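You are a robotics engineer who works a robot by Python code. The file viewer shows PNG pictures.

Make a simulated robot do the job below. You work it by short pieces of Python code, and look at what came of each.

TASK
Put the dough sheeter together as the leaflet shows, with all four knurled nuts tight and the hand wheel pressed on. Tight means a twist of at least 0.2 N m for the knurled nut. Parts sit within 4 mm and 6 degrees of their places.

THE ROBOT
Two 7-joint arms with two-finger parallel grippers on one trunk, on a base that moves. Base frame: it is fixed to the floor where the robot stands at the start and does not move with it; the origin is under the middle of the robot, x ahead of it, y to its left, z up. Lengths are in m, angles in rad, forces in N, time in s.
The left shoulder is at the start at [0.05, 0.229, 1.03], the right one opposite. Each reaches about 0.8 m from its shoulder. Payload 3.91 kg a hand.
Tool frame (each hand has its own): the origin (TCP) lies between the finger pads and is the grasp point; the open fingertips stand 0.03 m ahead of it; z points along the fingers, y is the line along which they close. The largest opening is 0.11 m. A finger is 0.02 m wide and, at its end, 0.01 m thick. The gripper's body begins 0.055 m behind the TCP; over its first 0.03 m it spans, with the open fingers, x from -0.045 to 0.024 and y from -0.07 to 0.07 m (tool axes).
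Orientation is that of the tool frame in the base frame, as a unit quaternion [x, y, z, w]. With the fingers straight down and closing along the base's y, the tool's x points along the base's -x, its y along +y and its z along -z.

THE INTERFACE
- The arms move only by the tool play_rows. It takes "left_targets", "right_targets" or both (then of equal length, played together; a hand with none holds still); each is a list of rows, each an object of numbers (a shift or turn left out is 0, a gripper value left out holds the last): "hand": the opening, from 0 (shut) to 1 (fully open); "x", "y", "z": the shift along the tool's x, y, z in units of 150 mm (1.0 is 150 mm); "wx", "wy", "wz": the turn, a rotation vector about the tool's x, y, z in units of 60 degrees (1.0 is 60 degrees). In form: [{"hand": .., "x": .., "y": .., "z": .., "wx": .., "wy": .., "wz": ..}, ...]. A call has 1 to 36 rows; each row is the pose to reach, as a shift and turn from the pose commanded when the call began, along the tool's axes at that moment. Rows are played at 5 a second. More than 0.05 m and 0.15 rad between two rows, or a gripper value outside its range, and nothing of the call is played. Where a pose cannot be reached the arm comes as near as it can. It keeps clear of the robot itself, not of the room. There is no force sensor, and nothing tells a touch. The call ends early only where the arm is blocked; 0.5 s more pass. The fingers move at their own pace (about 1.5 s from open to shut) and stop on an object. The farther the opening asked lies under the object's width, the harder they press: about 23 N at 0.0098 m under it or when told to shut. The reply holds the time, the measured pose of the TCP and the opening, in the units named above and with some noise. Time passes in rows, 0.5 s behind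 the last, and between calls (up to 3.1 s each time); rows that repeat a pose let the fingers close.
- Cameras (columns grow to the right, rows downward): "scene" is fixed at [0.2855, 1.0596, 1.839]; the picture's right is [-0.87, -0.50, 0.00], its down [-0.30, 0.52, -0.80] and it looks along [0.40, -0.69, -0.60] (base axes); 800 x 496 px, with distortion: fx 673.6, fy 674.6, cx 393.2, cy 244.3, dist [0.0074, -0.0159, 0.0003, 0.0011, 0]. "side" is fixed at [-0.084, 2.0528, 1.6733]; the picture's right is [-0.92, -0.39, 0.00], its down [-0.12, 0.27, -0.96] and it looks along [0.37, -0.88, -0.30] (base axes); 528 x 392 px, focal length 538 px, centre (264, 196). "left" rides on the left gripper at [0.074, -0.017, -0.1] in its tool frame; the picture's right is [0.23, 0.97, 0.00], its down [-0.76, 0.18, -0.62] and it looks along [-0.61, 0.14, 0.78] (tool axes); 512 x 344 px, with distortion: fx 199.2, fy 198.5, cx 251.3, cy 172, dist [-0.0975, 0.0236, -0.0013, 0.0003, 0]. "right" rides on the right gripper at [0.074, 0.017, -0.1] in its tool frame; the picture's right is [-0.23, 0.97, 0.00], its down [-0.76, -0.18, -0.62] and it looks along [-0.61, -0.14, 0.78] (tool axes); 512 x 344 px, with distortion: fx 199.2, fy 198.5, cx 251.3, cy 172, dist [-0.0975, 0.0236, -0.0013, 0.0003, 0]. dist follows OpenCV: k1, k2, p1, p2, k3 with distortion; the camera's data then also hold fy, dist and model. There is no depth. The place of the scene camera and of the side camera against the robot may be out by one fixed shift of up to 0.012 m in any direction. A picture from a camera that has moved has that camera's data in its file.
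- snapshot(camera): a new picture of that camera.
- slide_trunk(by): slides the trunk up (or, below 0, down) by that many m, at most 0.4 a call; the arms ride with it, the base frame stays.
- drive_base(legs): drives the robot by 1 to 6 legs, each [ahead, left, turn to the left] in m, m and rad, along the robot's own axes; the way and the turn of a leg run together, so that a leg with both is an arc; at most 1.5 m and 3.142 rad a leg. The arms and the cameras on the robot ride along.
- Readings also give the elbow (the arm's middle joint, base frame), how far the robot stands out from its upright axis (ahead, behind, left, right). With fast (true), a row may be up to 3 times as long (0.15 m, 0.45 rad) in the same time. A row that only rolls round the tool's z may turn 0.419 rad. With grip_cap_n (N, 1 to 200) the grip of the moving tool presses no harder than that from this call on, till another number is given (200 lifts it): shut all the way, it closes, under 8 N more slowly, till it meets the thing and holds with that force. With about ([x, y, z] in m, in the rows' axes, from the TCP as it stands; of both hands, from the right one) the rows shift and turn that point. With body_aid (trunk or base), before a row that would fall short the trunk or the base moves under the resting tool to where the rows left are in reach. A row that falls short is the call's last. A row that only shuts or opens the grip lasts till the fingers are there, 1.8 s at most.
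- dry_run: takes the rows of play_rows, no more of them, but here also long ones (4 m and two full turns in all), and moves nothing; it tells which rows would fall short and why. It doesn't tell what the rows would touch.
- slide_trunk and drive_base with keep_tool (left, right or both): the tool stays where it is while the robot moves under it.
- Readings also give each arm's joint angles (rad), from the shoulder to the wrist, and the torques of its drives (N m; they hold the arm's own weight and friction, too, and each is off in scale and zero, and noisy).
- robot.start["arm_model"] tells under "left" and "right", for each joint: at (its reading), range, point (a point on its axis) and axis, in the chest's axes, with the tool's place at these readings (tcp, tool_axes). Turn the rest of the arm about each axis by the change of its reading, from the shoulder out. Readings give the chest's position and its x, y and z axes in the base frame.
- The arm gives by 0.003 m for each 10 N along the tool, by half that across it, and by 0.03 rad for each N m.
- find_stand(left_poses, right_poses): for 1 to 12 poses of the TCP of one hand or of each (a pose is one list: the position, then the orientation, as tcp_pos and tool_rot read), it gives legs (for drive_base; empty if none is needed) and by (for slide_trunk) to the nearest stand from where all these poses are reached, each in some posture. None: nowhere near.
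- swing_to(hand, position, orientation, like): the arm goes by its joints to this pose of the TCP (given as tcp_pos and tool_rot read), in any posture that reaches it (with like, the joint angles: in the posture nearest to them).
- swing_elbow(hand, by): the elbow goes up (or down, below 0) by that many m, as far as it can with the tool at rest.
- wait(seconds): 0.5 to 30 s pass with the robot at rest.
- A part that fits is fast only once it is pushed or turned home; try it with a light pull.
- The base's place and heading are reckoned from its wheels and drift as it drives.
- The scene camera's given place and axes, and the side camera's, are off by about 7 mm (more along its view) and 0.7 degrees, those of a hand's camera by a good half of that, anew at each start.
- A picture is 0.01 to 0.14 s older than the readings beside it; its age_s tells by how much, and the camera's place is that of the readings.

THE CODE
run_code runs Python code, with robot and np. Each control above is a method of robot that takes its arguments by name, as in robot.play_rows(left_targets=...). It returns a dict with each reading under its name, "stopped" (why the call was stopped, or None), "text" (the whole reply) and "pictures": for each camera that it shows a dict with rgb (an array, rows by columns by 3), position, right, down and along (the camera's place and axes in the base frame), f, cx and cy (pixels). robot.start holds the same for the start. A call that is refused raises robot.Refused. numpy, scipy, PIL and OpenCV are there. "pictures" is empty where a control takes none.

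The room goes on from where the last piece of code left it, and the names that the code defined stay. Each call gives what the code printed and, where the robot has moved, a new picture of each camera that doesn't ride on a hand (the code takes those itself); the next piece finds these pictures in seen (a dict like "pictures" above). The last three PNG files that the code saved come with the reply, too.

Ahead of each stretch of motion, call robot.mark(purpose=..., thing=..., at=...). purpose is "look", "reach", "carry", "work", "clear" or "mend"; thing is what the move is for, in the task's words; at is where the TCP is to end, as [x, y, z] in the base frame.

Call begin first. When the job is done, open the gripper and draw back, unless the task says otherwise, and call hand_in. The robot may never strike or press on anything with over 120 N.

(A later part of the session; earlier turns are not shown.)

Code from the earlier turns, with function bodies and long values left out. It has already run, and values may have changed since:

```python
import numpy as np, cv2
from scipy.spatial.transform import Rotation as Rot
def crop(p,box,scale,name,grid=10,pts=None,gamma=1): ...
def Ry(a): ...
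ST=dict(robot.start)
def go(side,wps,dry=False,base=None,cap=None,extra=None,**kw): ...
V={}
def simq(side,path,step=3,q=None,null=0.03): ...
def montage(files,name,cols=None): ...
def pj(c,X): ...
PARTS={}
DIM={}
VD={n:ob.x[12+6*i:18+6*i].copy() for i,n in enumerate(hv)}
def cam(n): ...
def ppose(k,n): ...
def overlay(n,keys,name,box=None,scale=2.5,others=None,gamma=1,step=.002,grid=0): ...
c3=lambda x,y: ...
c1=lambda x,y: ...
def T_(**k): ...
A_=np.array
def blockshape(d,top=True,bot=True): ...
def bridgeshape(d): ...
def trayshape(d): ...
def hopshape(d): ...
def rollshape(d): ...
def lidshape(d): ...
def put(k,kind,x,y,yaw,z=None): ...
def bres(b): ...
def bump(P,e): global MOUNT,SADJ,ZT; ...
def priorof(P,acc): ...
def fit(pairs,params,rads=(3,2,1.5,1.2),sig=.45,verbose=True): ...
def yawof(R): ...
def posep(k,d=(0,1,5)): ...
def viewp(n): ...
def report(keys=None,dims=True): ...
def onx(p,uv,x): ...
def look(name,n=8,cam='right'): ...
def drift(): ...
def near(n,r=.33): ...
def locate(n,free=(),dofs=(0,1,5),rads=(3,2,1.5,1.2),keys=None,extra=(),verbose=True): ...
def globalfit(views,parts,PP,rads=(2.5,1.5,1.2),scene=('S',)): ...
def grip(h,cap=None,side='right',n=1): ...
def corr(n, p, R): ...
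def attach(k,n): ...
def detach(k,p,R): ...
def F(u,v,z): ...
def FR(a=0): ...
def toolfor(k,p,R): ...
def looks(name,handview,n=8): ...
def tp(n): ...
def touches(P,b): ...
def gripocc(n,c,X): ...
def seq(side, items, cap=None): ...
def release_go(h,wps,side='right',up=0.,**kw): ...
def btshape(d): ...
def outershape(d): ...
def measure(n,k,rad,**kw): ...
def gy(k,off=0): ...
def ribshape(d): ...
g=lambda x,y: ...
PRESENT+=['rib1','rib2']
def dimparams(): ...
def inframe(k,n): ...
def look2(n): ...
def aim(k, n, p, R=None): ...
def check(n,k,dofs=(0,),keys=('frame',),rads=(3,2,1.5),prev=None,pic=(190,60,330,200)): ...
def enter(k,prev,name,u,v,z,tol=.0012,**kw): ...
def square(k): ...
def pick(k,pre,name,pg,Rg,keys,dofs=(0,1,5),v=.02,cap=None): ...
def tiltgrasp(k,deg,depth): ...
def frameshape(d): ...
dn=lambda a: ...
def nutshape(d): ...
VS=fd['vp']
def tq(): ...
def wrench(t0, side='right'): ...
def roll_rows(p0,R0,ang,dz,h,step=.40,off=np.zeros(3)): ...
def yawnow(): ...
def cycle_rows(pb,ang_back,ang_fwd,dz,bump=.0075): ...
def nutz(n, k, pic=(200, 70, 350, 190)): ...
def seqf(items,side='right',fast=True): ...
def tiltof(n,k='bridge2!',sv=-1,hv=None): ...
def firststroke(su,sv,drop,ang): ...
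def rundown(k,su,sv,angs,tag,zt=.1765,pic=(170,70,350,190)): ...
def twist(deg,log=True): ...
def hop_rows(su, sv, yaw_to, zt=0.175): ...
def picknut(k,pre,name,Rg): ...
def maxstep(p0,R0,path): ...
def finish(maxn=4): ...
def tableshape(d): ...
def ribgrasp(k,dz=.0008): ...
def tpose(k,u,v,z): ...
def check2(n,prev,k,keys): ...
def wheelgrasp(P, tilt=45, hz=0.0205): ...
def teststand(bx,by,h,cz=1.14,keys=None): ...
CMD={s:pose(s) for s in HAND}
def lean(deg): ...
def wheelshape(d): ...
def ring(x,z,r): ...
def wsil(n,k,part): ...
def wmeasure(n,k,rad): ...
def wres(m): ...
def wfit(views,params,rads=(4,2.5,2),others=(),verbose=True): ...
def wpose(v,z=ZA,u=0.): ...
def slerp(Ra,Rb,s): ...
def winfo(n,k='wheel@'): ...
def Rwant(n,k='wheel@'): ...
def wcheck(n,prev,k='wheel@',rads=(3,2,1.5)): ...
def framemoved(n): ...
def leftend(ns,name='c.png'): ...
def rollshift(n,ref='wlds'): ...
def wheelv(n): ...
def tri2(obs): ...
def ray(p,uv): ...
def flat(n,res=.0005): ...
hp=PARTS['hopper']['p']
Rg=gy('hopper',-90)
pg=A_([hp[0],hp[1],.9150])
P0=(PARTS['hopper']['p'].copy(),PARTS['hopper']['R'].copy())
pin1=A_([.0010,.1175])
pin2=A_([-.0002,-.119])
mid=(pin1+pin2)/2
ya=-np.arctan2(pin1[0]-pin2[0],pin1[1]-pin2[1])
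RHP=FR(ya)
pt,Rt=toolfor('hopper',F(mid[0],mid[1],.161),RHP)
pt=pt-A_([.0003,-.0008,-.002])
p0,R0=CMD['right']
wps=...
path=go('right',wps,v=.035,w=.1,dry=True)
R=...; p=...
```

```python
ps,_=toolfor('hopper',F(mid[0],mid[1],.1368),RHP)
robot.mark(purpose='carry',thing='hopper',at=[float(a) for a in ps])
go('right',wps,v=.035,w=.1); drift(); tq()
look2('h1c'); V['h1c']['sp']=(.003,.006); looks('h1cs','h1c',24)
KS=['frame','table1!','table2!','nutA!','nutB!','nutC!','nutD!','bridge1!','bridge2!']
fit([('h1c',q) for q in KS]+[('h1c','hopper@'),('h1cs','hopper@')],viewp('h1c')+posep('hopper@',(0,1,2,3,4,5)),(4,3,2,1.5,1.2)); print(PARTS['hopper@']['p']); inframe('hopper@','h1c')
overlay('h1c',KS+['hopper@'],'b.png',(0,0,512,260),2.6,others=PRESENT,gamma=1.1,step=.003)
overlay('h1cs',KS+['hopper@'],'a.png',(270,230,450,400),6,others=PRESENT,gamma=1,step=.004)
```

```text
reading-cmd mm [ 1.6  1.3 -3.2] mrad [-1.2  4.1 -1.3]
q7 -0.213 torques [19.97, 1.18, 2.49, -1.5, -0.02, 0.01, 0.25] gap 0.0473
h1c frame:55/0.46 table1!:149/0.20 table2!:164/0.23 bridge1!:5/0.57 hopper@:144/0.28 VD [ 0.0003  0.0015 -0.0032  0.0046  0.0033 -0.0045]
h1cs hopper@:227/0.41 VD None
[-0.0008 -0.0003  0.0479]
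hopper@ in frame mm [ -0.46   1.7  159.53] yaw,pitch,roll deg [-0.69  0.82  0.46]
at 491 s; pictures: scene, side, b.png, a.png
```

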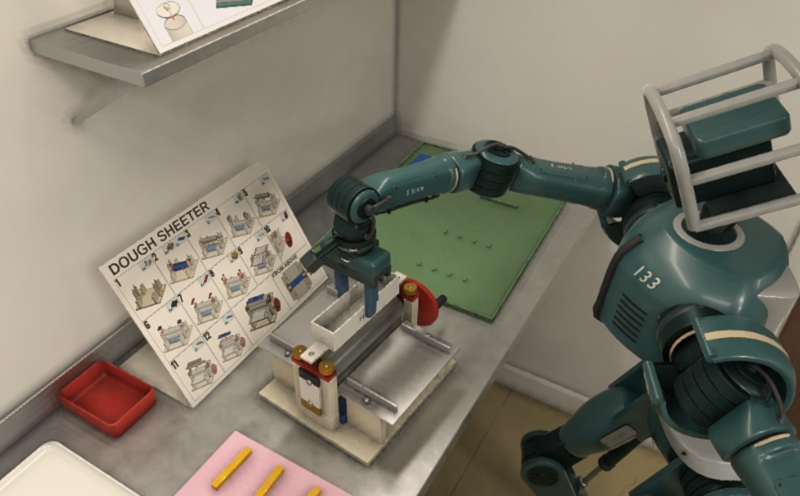

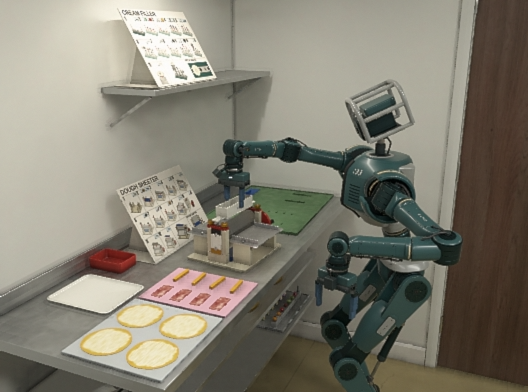

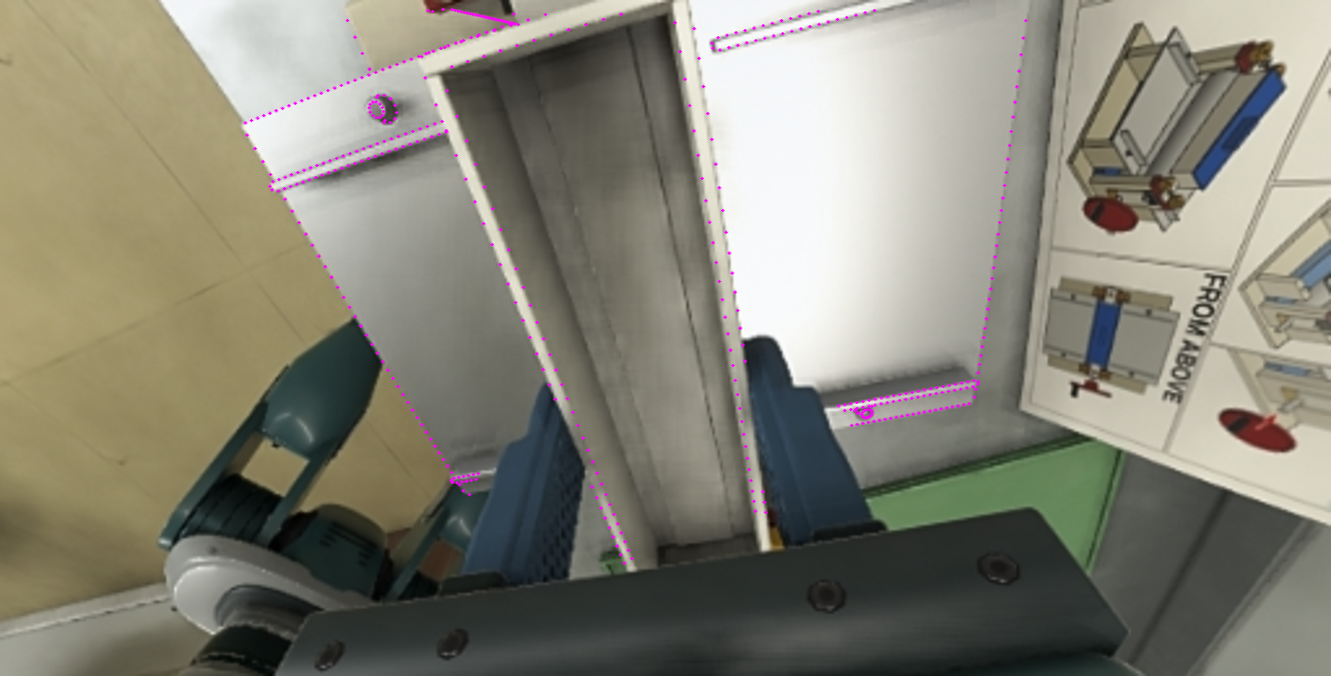

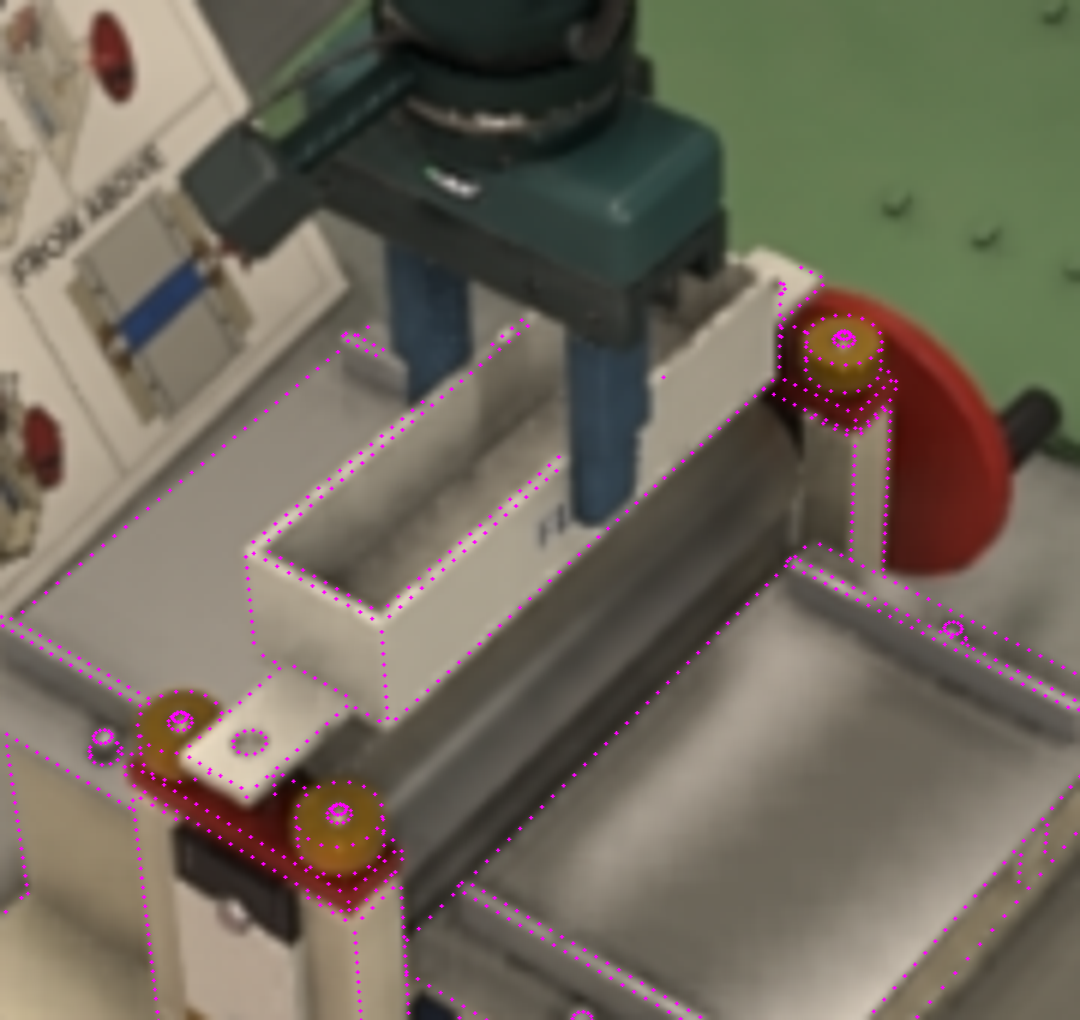

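```python
crop(V['h1c'],(395,0,512,160),8,'c.png',grid=0)
# refine wall thickness and size from all hopper views
D0=dict(DIM['hopper'])
PARTS['hopper']['p'],PARTS['hopper']['R']=P0[0].copy(),P0[1].copy()
pairs=[('h1a','hopper'),('h1as','hopper'),('h1b','hopper@'),('h1bs','hopper@'),('h1c','hopper@'),('h1cs','hopper@')]+[('h1c',q) for q in KS]
V['h1a']['parts']=[k if k!='hopper@' else 'hopper' for k in V['h1a']['parts']]
acc,sd=fit(pairs,viewp('h1a')+viewp('h1b')+viewp('h1c')+posep('hopper')+posep('hopper@',(0,1,2,3,4,5))+[('dim',('hopper',),k) for k in ('a','b','t','H','tb','vh','ta')],(3,2,1.5,1.2))
print({k:round(float(v)*1000,2) for k,v in DIM['hopper'].items()}); print(np.round(sd*1000,2))
print(PARTS['hopper@']['p'],Rot.from_matrix(PARTS['hopper@']['R']@Rot.from_rotvec(np.pi*A_([1,1,0])/2**.5).as_matrix().T).as_rotvec())
inframe('hopper@','h1c'); print(PARTS['hopper']['p']); print(ppose('hopper@','h1b')[0],Rot.from_matrix(ppose('hopper@','h1b')[1]).as_rotvec())
for k,sv in (('bridge1!',1),('bridge2!',-1)):
    PARTS['btmp']=dict(kind='bridge',p=PARTS[k]['p'].copy(),R=PARTS[k]['R'].copy())
    for n in ('h1as','h1bs'):
        PARTS['btmp']['p']=F(0,sv*VS,.1287); PARTS['btmp']['R']=FR()
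        old=V[n]['parts']; V[n]['parts']=[q for q in old if q!=k]+['btmp']
        fit([(n,'btmp')],posep('btmp',(0,1)),(2,1.5,1.2),verbose=False); V[n]['parts']=old; inframe('btmp',n)
```

```text
h1a hopper:260/0.13 VD [-0.0003  0.0002  0.0012  0.0031  0.0022 -0.0032]
h1as hopper:259/0.24 VD None
h1b hopper@:144/0.16 VD [-0.0016  0.0002 -0.0007  0.0001  0.0004  0.0006]
h1bs hopper@:193/0.24 VD None
h1c hopper@:138/0.14 frame:55/0.58 table1!:150/0.17 table2!:162/0.21 bridge1!:5/0.22 VD [ 0.0013  0.0014 -0.003   0.0042  0.0071 -0.0042]
h1cs hopper@:236/0.33 VD None
{'a': 24.14, 'b': 90.16, 'H': 39.19, 't': 2.72, 'ta': 12.28, 'tb': 133.53, 'tt': 2.67, 'vh': 118.01, 'rh': 4.44}
[0.45 0.73 0.59 3.74 5.07 3.44 0.59 1.47 1.37 3.9  3.92 3.17 0.28 0.21 0.14 1.56 1.45 0.6  0.29 0.75 3.39 0.36 0.26 0.4  7.09 2.9  0.97 0.1  0.37
 0.04 0.47 0.61 0.73 0.21]
[-0.0013 -0.      0.0499] [-0.0049  0.0015  0.0038]
hopper@ in frame mm [  0.55   1.15 157.69] yaw,pitch,roll deg [-0.53  0.41  0.35]
[ 0.6294 -0.0673  0.8666]
[ 0.6283 -0.0682  0.8656] [ 0.0009 -0.0053  0.0248]
btmp in frame mm [  1.26 117.39 128.7 ] yaw,pitch,roll deg [ 0.  0. -0.]
btmp in frame mm [  1.25 117.4  128.7 ] yaw,pitch,roll deg [ 0.  0. -0.]
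btmp in frame mm [  -0.69 -117.65  128.7 ] yaw,pitch,roll deg [ 0.  0. -0.]
btmp in frame mm [  -0.67 -117.64  128.7 ] yaw,pitch,roll deg [ 0.  0. -0.]
at 491 s; pictures: c.png
```

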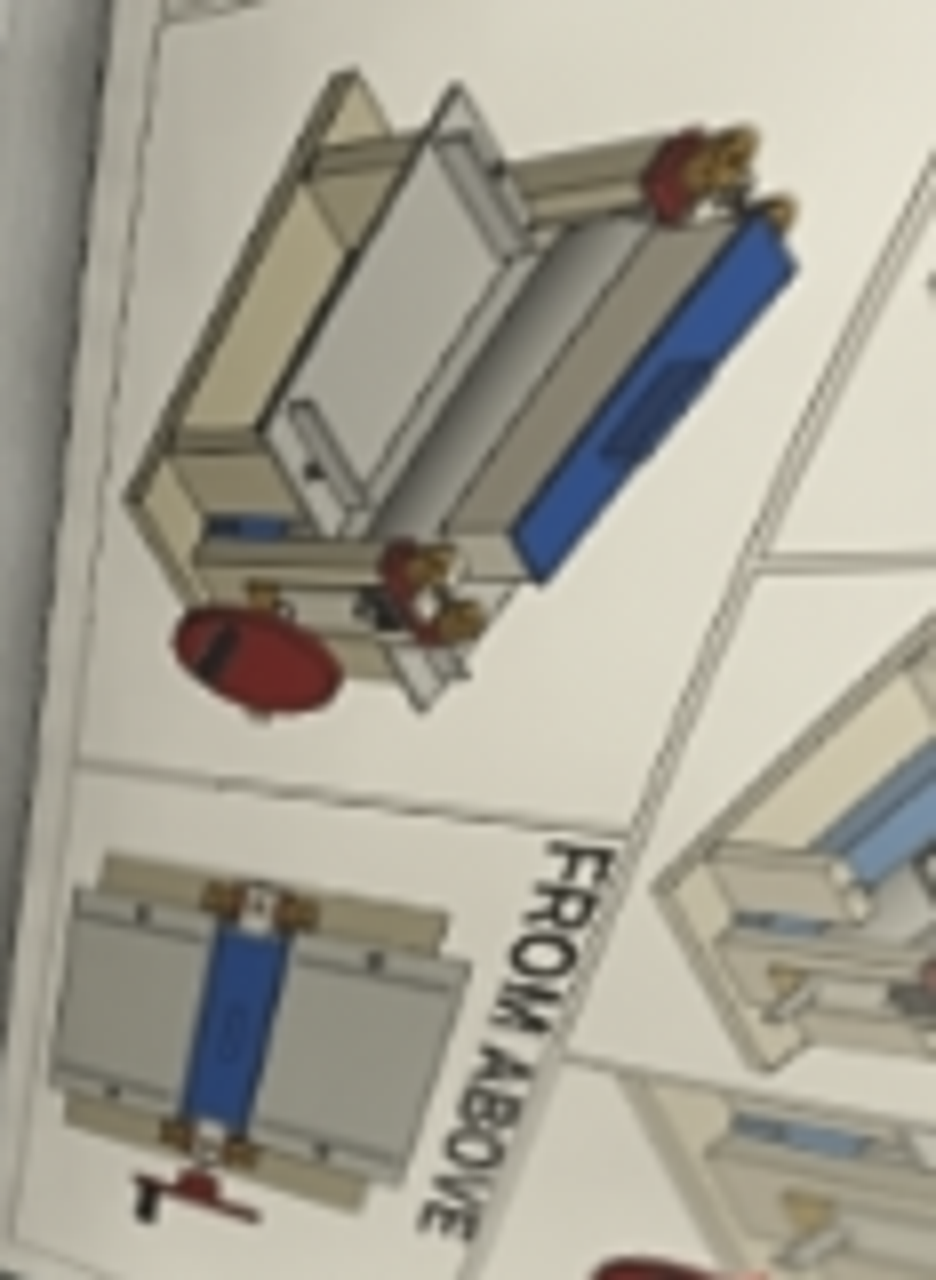

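```python
X=P0[0]+A_([.024,0,.02]); cand=[]
for n in V:
    if V[n].get('cam')!='right' or n.startswith('h1'): continue
    try: c=cam(n)
    except Exception as e: continue
    d=c['position']-X; r=np.linalg.norm(d)
    if d[0]<.03: continue
    if ((X-c['position'])@c['R'])[2]<.03: continue
    uv=pj(c,A_([X,X+[0,.03,0],X+[0,0,.01]]))
    if not(10<uv[0,0]<500 and 10<uv[0,1]<330): continue
    try: occ=gripocc(n,c,A_([X]))[0]
    except Exception: occ=False
    a=uv[1]-uv[0]; b=uv[2]-uv[0]
    if not occ: cand.append((abs(a[0]*b[1]-a[1]*b[0]),n,uv[0]))
cand.sort(key=lambda a:-a[0]); print([(round(a),n) for a,n,u in cand[:12]])
fs=[]
for i,(a,n,u) in enumerate(cand[:6]):
    x,y=int(u[0]),int(u[1]); crop(V[n],(x-50,y-50,x+50,y+50),4.5,'/tmp/c/m%d.bmp'%i,grid=0); fs.append('/tmp/c/m%d.bmp'%i)
montage(fs,'c.png',3)
```

```text
[(390, 'r2b'), (314, 'r1b'), (256, 'w3'), (256, 'w2'), (209, 'r2a'), (182, 'bt0'), (165, 'r1a'), (115, 'b2e'), (111, 'b2c'), (103, 'b2d'), (95, 'wh2d'), (90, 'n1k')]
at 491 s; pictures: c.png
```

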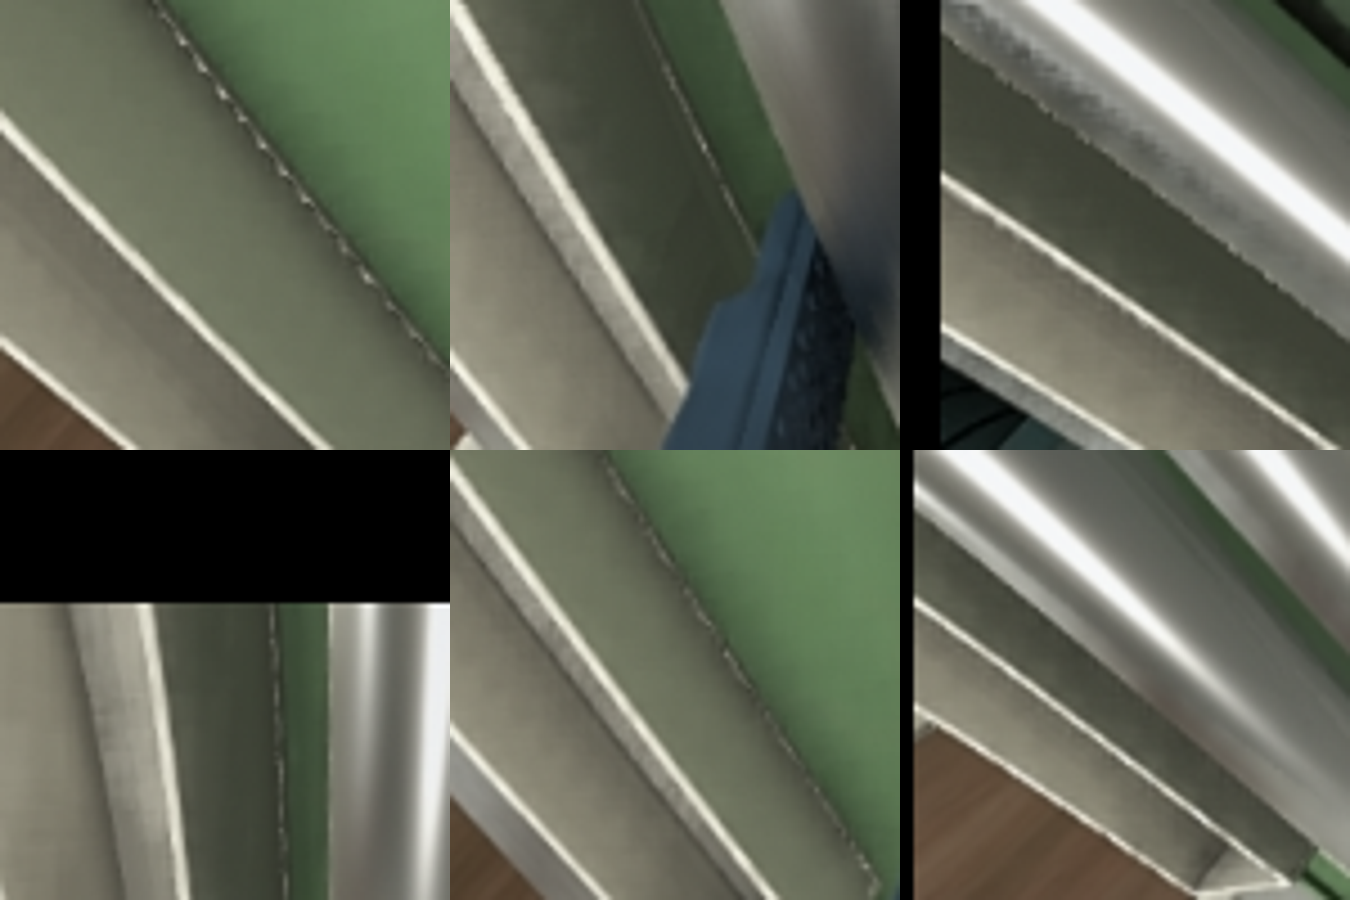

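```python
import copy
def holes(n):
    p,R=ppose('hopper@',n); vh=DIM['hopper']['vh']
    e=[FR().T@(p+R@A_([0,s*vh,0])-F(0,0,0))*1000 for s in (1,-1)]; print('  holes',np.round(e[0],2),np.round(e[1],2)); return e
def hvar(n,keys=KS):
    S=(copy.deepcopy(PARTS['hopper@']),VD[n].copy())
    print('joint'); holes(n)
    fit([(n,q) for q in keys]+[(n,'hopper@')],viewp(n)+posep('hopper@',(0,1,2,3,4,5)),(2,1.5,1.2),verbose=False); print('hand only'); holes(n)
    PARTS['hopper@']=copy.deepcopy(S[0]); VD[n]=S[1].copy()
    fit([(n+'s','hopper@')],posep('hopper@',(0,1,5)),(2,1.5,1.2),verbose=False); print('scene only, same height'); holes(n)
    PARTS['hopper@']=copy.deepcopy(S[0]); VD[n]=S[1].copy()
    fit([(n+'s','hopper@')],posep('hopper@',(0,1,2,3,4,5)),(2,1.5,1.2),verbose=False); print('scene only, free'); holes(n)
    PARTS['hopper@']=copy.deepcopy(S[0]); VD[n]=S[1].copy()
hvar('h1c')
framemoved('h1bs'); framemoved('h1cs')
overlay('h1bs',['bridge1!','nutA!','nutB!','nutC!','nutD!','frame'],'/tmp/c/m0.bmp',(288,335,340,387),12,others=V['h1bs']['parts'],step=.002)
overlay('h1bs',['bridge2!','nutA!','nutB!','nutC!','nutD!','frame'],'/tmp/c/m1.bmp',(372,262,424,314),12,others=V['h1bs']['parts'],step=.002)
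overlay('h1cs',['hopper@'],'/tmp/c/m2.bmp',(288,325,340,377),12,others=PRESENT,step=.002)
overlay('h1cs',['hopper@'],'/tmp/c/m3.bmp',(372,252,424,304),12,others=PRESENT,step=.002)
montage(['/tmp/c/m%d.bmp'%i for i in range(4)],'a.png',2)
```

```text
joint
  holes [  1.65 119.16 158.39] [  -0.55 -116.85  156.99]
hand only
  holes [  1.53 119.17 159.17] [  -1.2  -116.82  155.91]
scene only, same height
  holes [  1.42 119.75 158.4 ] [  -0.23 -116.27  156.99]
scene only, free
  holes [ -0.01 121.46 161.04] [  -0.92 -114.56  158.81]
frame shift mm [0.   0.06 0.  ] deg -0.08
frame shift mm [0.01 0.13 0.  ] deg -0.05
at 491 s; pictures: a.png
```

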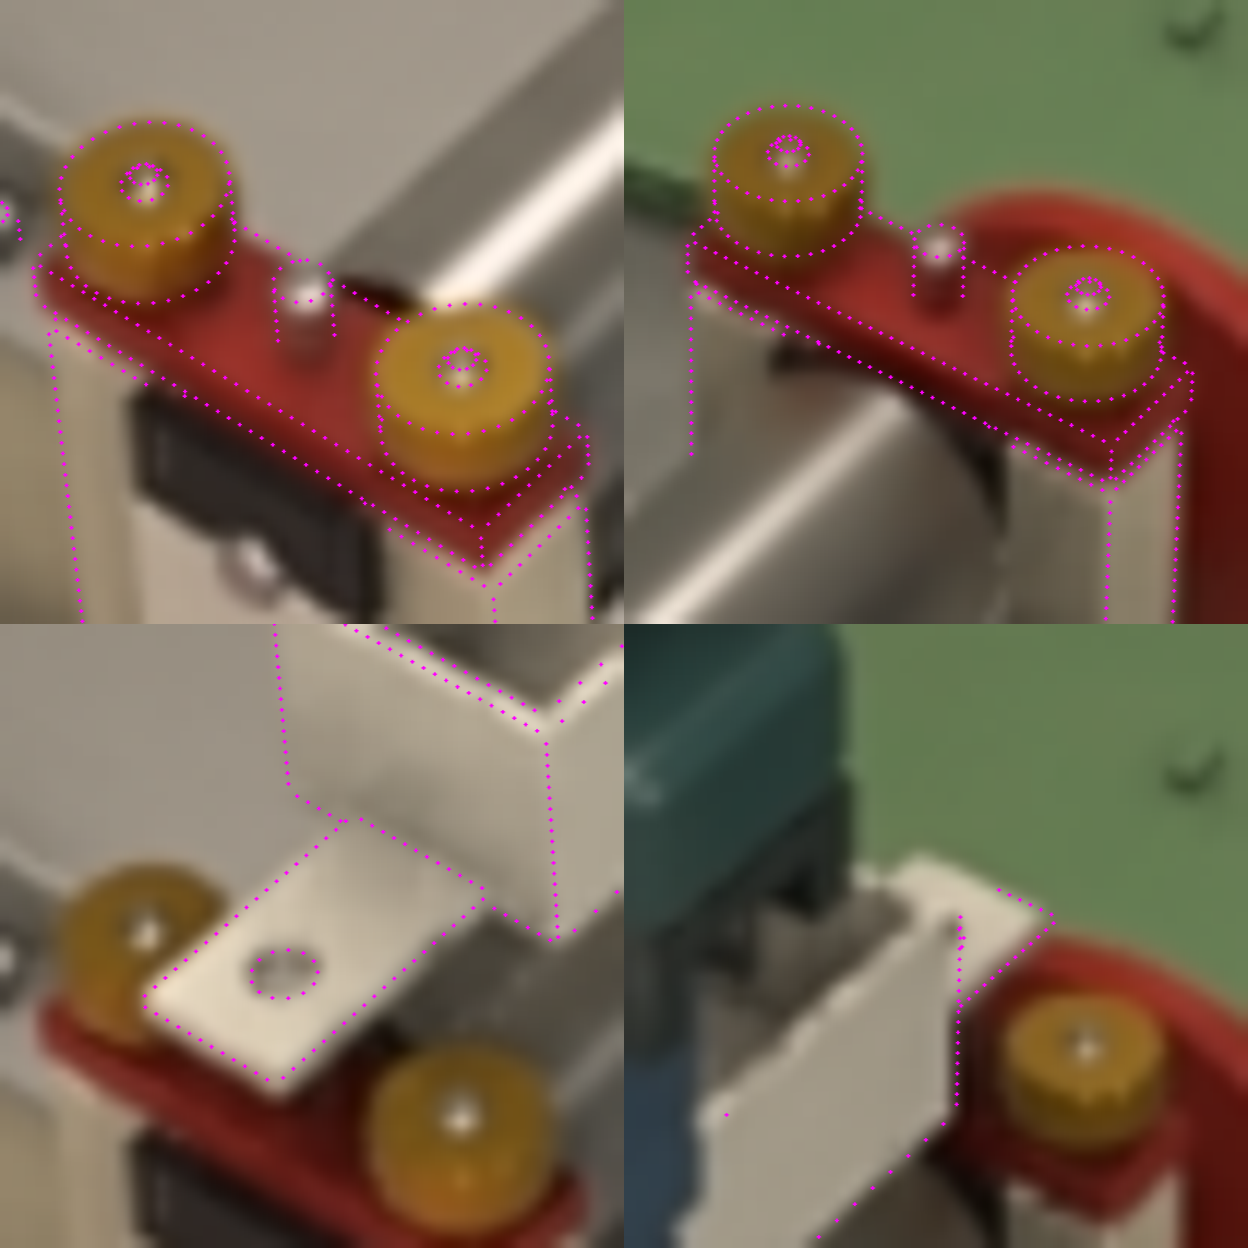

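```python
RHP=FR(np.radians(-.39)); mid=A_([.0003,-.0004])
p,R=aim('hopper@','h1c',F(mid[0],mid[1],.1505),RHP); print((p-CMD['right'][0])*1000,Rot.from_matrix(R@CMD['right'][1].T).as_rotvec()*1000)
go('right',[(p,R)],v=.006); drift(); tq(); T0=np.array(ST['right_joint torques'])
def hcheck(n,prev):
    look2(n); V[n]['sp']=(.003,.006); looks(n+'s',n,24); VD[n]=VD[prev].copy()
    fit([(n,q) for q in KS]+[(n,'hopper@'),(n+'s','hopper@')],viewp(n)+posep('hopper@',(0,1,2,3,4,5)),(2.5,2,1.5,1.2)); print(PARTS['hopper@']['p']); inframe('hopper@',n); hvar(n)
    crop(V[n+'s'],(288,330,340,382),12,'/tmp/c/m0.bmp',grid=0); crop(V[n+'s'],(372,257,424,309),12,'/tmp/c/m1.bmp',grid=0)
    montage(['/tmp/c/m%d.bmp'%i for i in range(2)],'a.png',2)
hcheck('h1d','h1c')
```

```text
[-0.7422 -1.178  -7.1945] [-6.752  -6.4438  2.4802]
reading-cmd mm [ 1.4 -0.4 -1. ] mrad [-1.7  6.7 -1. ]
q7 -0.195 torques [20.26, 1.76, 2.88, -1.59, 0.02, 0.15, 0.26] gap 0.0473
h1d frame:43/0.59 table1!:143/0.15 table2!:167/0.29 hopper@:140/0.11 VD [-0.0013  0.0024 -0.0023 -0.002  -0.0011 -0.0022]
h1ds hopper@:226/0.32 VD None
[-0.0015  0.0018  0.0489]
hopper@ in frame mm [ -0.01  -0.04 152.29] yaw,pitch,roll deg [-0.3  -3.31 -0.22]
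joint
  holes [  0.61 117.97 151.87] [  -0.64 -118.05  152.7 ]
hand only
  holes [  1.28 118.01 152.51] [  -0.23 -118.02  152.68]
scene only, same height
  holes [  0.58 118.02 151.87] [  -0.6 -118.   152.7]
scene only, free
  holes [ -0.69 118.94 153.67] [  -0.9  -117.08  152.15]
at 492 s; pictures: scene, side, a.png
```

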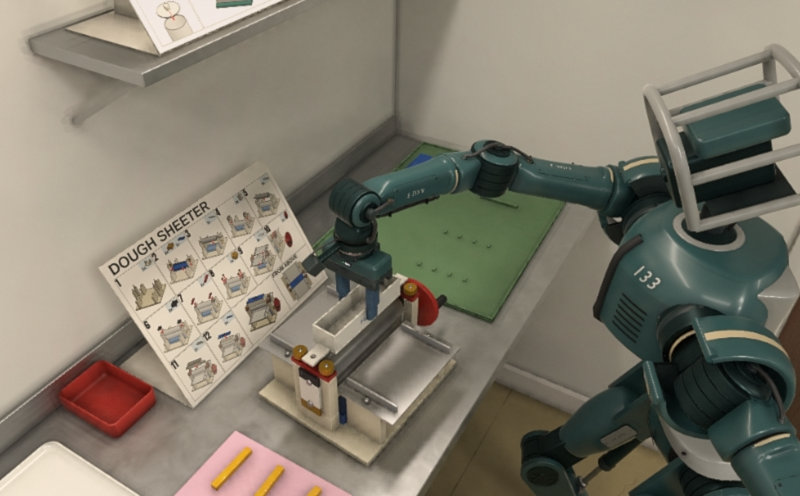

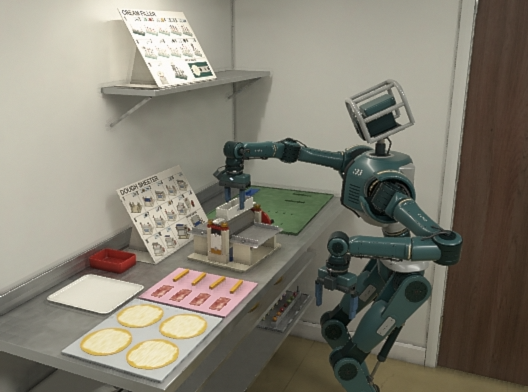

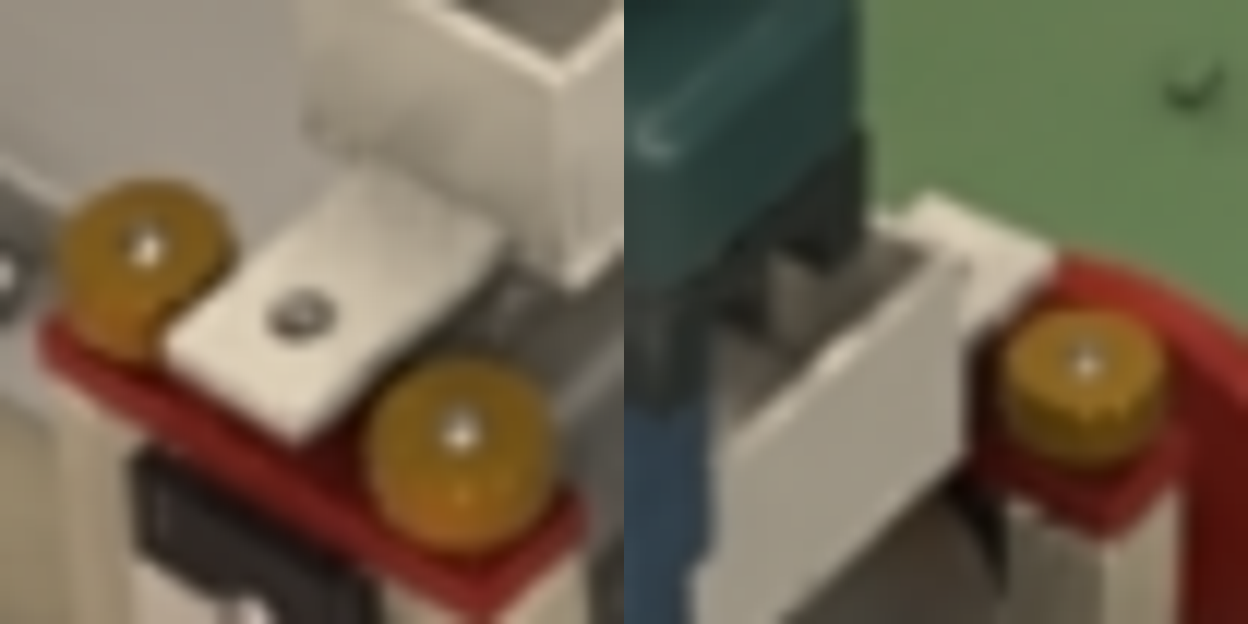

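```python
def gray(n): return V[n]['rgb'].astype(float).mean(2)
a=np.stack([gray('h1c'),gray('h1d'),gray('h1d')],-1)
crop(dict(rgb=a),(150,0,330,225),5,'b.png',grid=0)
overlay('h1ds',['hopper@'],'a.png',(290,255,420,385),8,others=PRESENT,gamma=1,step=.004)
```

```text
at 492 s; pictures: b.png, a.png
```

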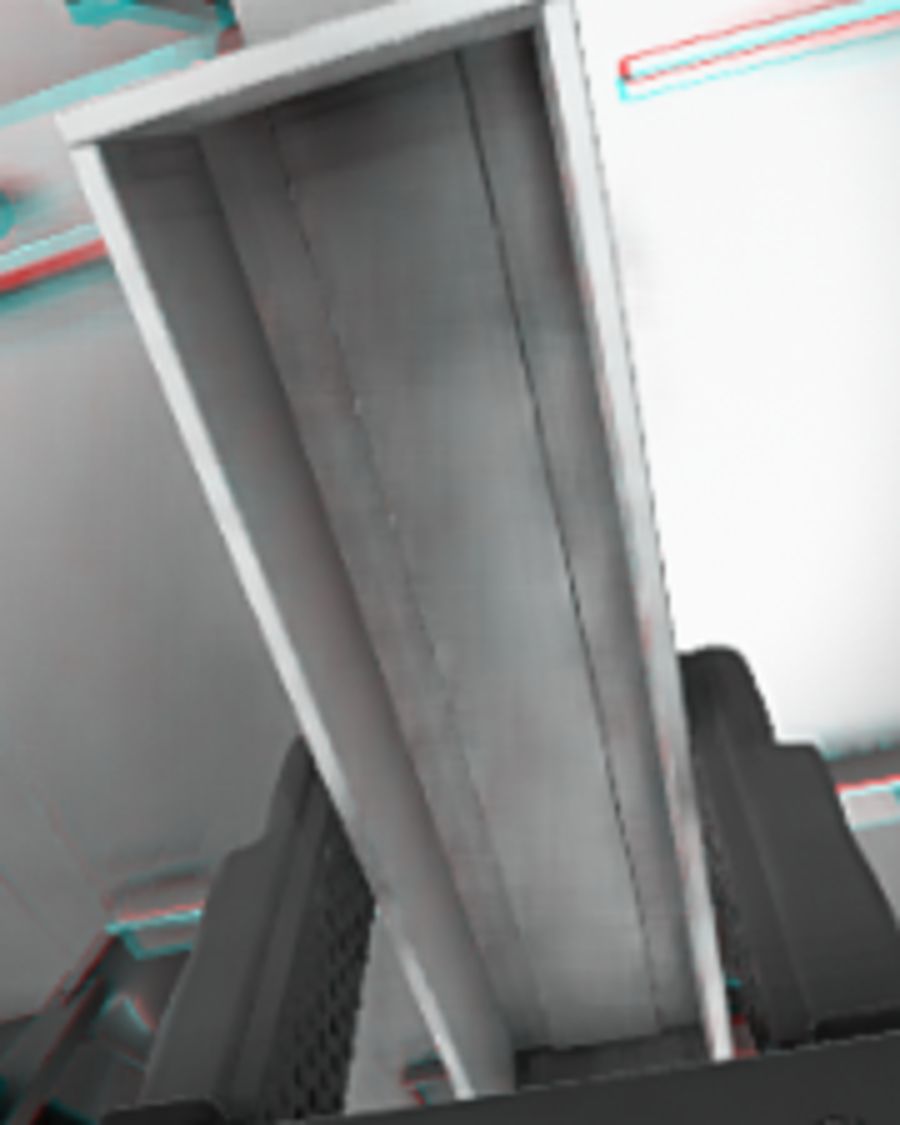

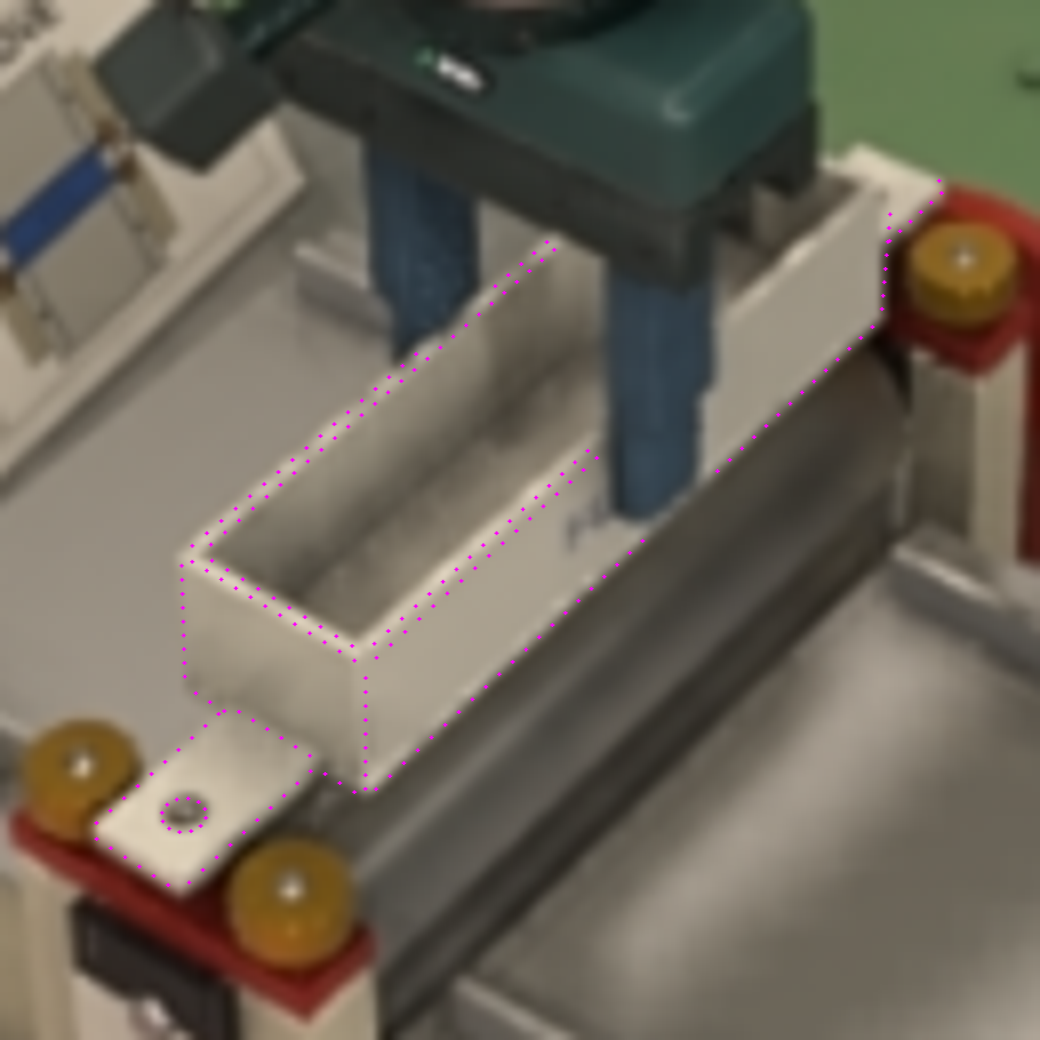

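```python
RB=Rot.from_rotvec(np.pi*A_([1,1,0])/2**.5).as_matrix()
HIN=dict(kind='hopper',p=A_([-.0013,0,.0497]),R=Rot.from_rotvec([-.0049,.0015,.0038]).as_matrix()@RB,intool=True)
def hcheck(n,prev,new=True,keys=None):
    if new: look2(n); V[n]['sp']=(.003,.006); looks(n+'s',n,24)
    VD[n]=VD[prev].copy(); PARTS['hopper@']=copy.deepcopy(HIN)
    fit([(n,q) for q in KS],viewp(n),(3,2,1.5,1.2)); print('hand only'); holes(n)
    fit([(n,q) for q in KS]+[(n+'s','hopper@')],viewp(n),(2,1.5,1.2)); print('joint'); holes(n); inframe('hopper@',n)
    fit([(n+'s','hopper@')],posep('hopper@',(0,1,5)),(2,1.5,1.2),verbose=False); print('scene only, same height'); holes(n); PARTS['hopper@']=copy.deepcopy(HIN)
    fit([(n,'hopper@')],posep('hopper@',(0,4)),(2,1.5,1.2),verbose=False); print('slip in hand mm',np.round((PARTS['hopper@']['p']-HIN['p'])*1000,2),np.round(Rot.from_matrix(PARTS['hopper@']['R']@HIN['R'].T).as_rotvec()*1000,1)); PARTS['hopper@']=copy.deepcopy(HIN)
    crop(V[n+'s'],(288,330,340,382),12,'/tmp/c/m0.bmp',grid=0); crop(V[n+'s'],(372,257,424,309),12,'/tmp/c/m1.bmp',grid=0)
    montage(['/tmp/c/m%d.bmp'%i for i in range(2)],'a.png',2)
hcheck('h1d','h1c',False)
overlay('h1ds',['hopper@'],'b.png',(290,255,420,385),8,others=PRESENT,gamma=1,step=.004)
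```

```text
h1d frame:43/0.58 table1!:142/0.14 table2!:167/0.30 VD [-0.0013  0.0024 -0.0023 -0.0018 -0.0014 -0.0023]
hand only
  holes [ -1.3  118.09 150.87] [  -2.45 -117.93  152.04]
h1d frame:46/0.58 table1!:143/0.21 table2!:166/0.28 VD [ 0.0002  0.0023 -0.002  -0.0024  0.0055 -0.0023]
h1ds hopper@:240/0.30 VD None
joint
  holes [ -0.13 118.1  151.01] [  -1.29 -117.92  152.51]
hopper@ in frame mm [ -0.71   0.09 151.76] yaw,pitch,roll deg [-0.28 -0.13 -0.36]
scene only, same height
  holes [  0.63 117.76 151.01] [  -1.4  -118.25  152.51]
slip in hand mm [-0.21  0.    0.  ] [ 0.  -1.9  0. ]
at 492 s; pictures: a.png, b.png
```

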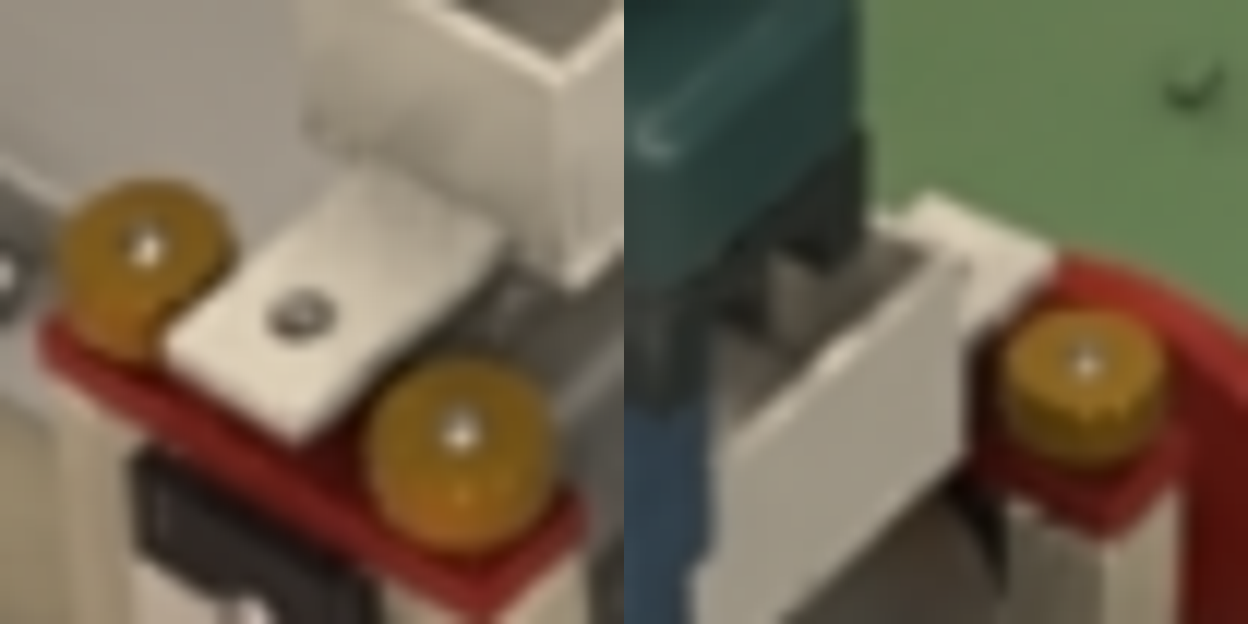

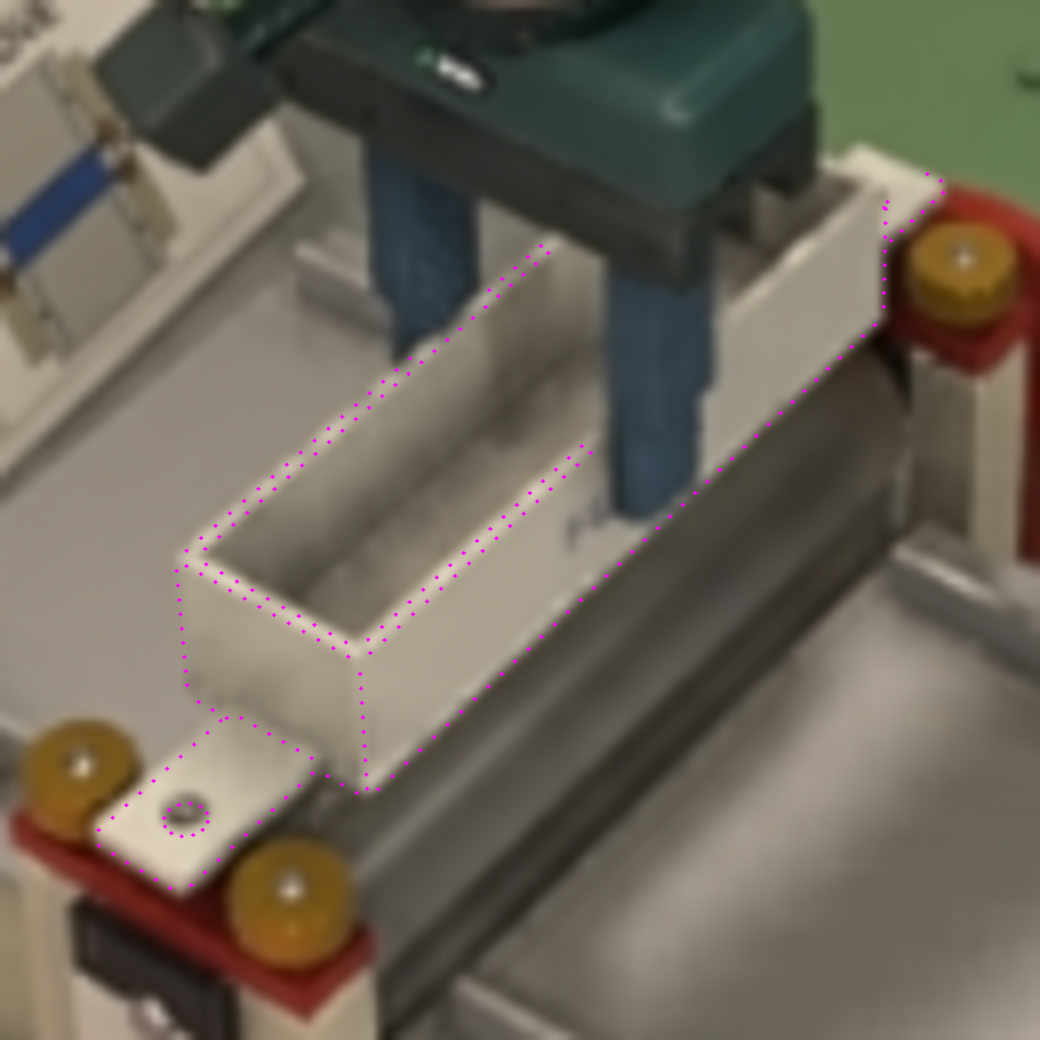

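```python
p0,R0=CMD['right']; d=FR()@A_([.0008,-.0003,0])
R1=Rot.from_rotvec(FR()@A_([.003,0,0])).as_matrix()@R0
go('right',[(p0+d+[0,0,-.002],R1),(p0+d+[0,0,-.0085],R1)],v=.003,blend=.001); drift(); tq(); wrench(T0)
hcheck('h1e','h1d')
```

```text
reading-cmd mm [ 0.4  0.4 -1. ] mrad [-4.7  7.  -1. ]
q7 -0.190 torques [19.2, 1.55, 2.51, -1.15, 0.0, -0.1, 0.26] gap 0.0473
wrench [ 0.1 -0.9  2.4] [-0.06  0.11 -0.  ]
h1e frame:38/0.63 table1!:141/0.19 table2!:166/0.26 VD [-0.0016  0.0025 -0.0015 -0.0044 -0.0013 -0.0034]
hand only
  holes [ -0.66 117.95 143.2 ] [  -2.09 -118.07  144.26]
h1e frame:41/0.59 table1!:140/0.24 table2!:173/0.30 VD [-0.      0.0025 -0.0012 -0.0053  0.0061 -0.0034]
h1es hopper@:241/0.36 VD None
joint
  holes [  0.56 117.96 143.32] [  -0.85 -118.06  144.81]
hopper@ in frame mm [ -0.14  -0.05 144.06] yaw,pitch,roll deg [-0.34 -0.11 -0.36]
scene only, same height
  holes [  1.55 117.67 143.31] [  -1.19 -118.33  144.81]
slip in hand mm [-0.2  0.   0. ] [ 0.  -1.8  0. ]
at 493 s; pictures: scene, side, a.png
```

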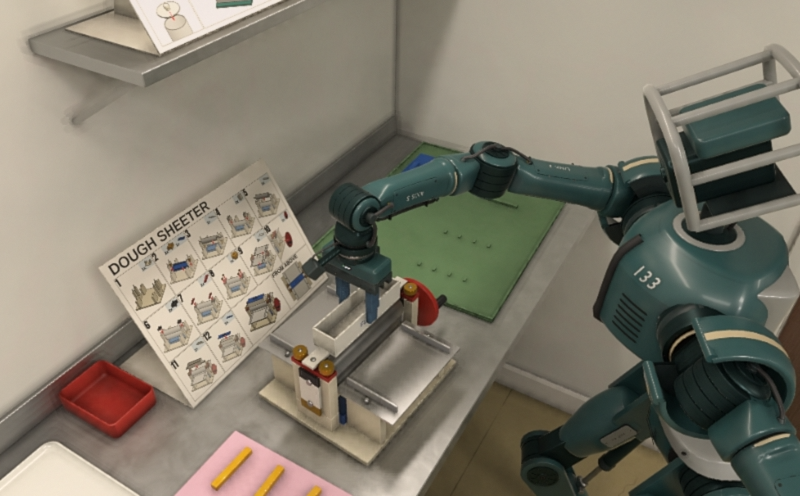

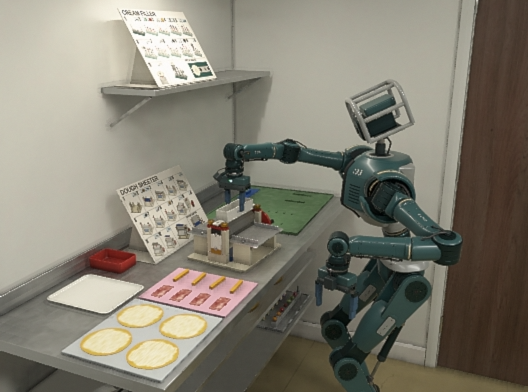

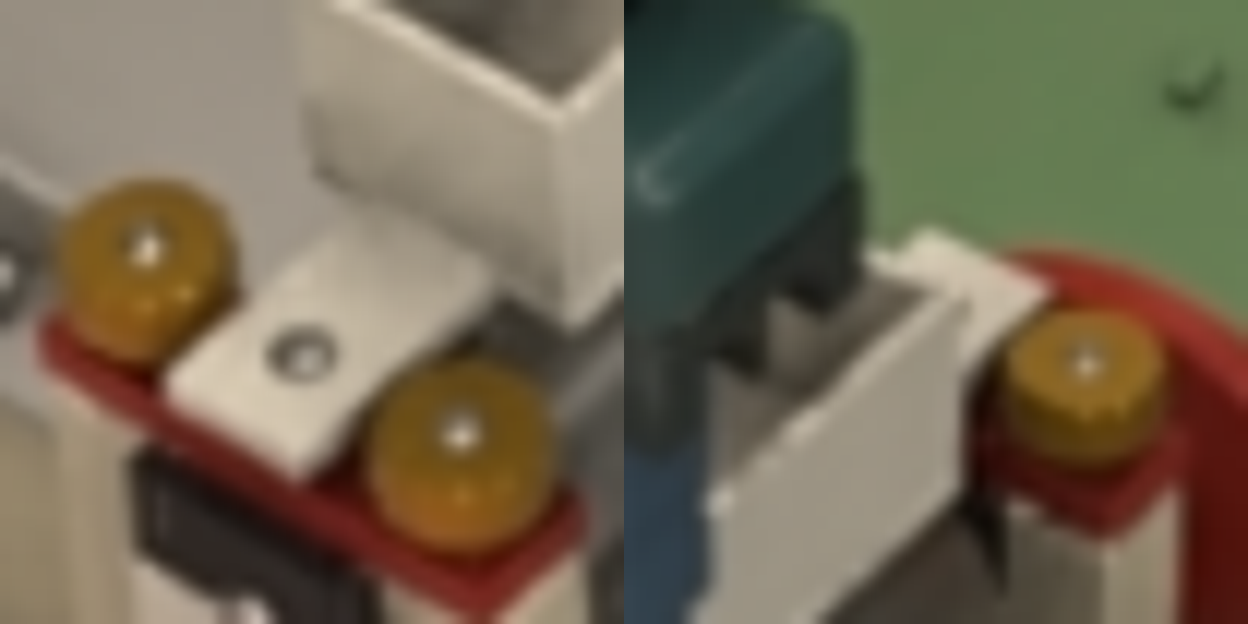

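```python
p0,R0=CMD['right']; T0=np.array(ST['right_joint torques'])
R1=Rot.from_rotvec(FR()@A_([.003,0,0])).as_matrix()@R0
go('right',[(p0+[0,0,-.0078],R1)],v=.003); drift(); tq(); wrench(T0)
hcheck('h1f','h1e')
```

```text
reading-cmd mm [0.7 0.2 0.5] mrad [-5.3 -1.3 -1. ]
q7 -0.178 torques [17.43, 0.71, 2.45, -1.65, -0.13, -0.2, 0.23] gap 0.0473
wrench [-1.3 -1.6  2.2] [ 0.22 -0.11 -0.02]
h1f frame:35/0.51 table1!:136/0.17 table2!:177/0.28 VD [-0.0007  0.0018 -0.0007 -0.0062 -0.0034 -0.0032]
hand only
  holes [  0.43 117.38 136.4 ] [  -0.94 -118.65  137.14]
h1f frame:33/0.54 table1!:136/0.23 table2!:180/0.31 VD [ 0.0004  0.0016 -0.0004 -0.0056  0.0014 -0.0034]
h1fs hopper@:230/0.37 VD None
joint
  holes [  1.29 117.29 136.67] [  -0.12 -118.73  137.39]
hopper@ in frame mm [  0.59  -0.72 137.03] yaw,pitch,roll deg [-0.34 -0.39 -0.18]
scene only, same height
  holes [  2.26 117.04 136.67] [  -0.52 -118.97  137.39]
slip in hand mm [-0.21  0.    0.  ] [-0.  -1.9  0. ]
at 495 s; pictures: scene, side, a.png
```

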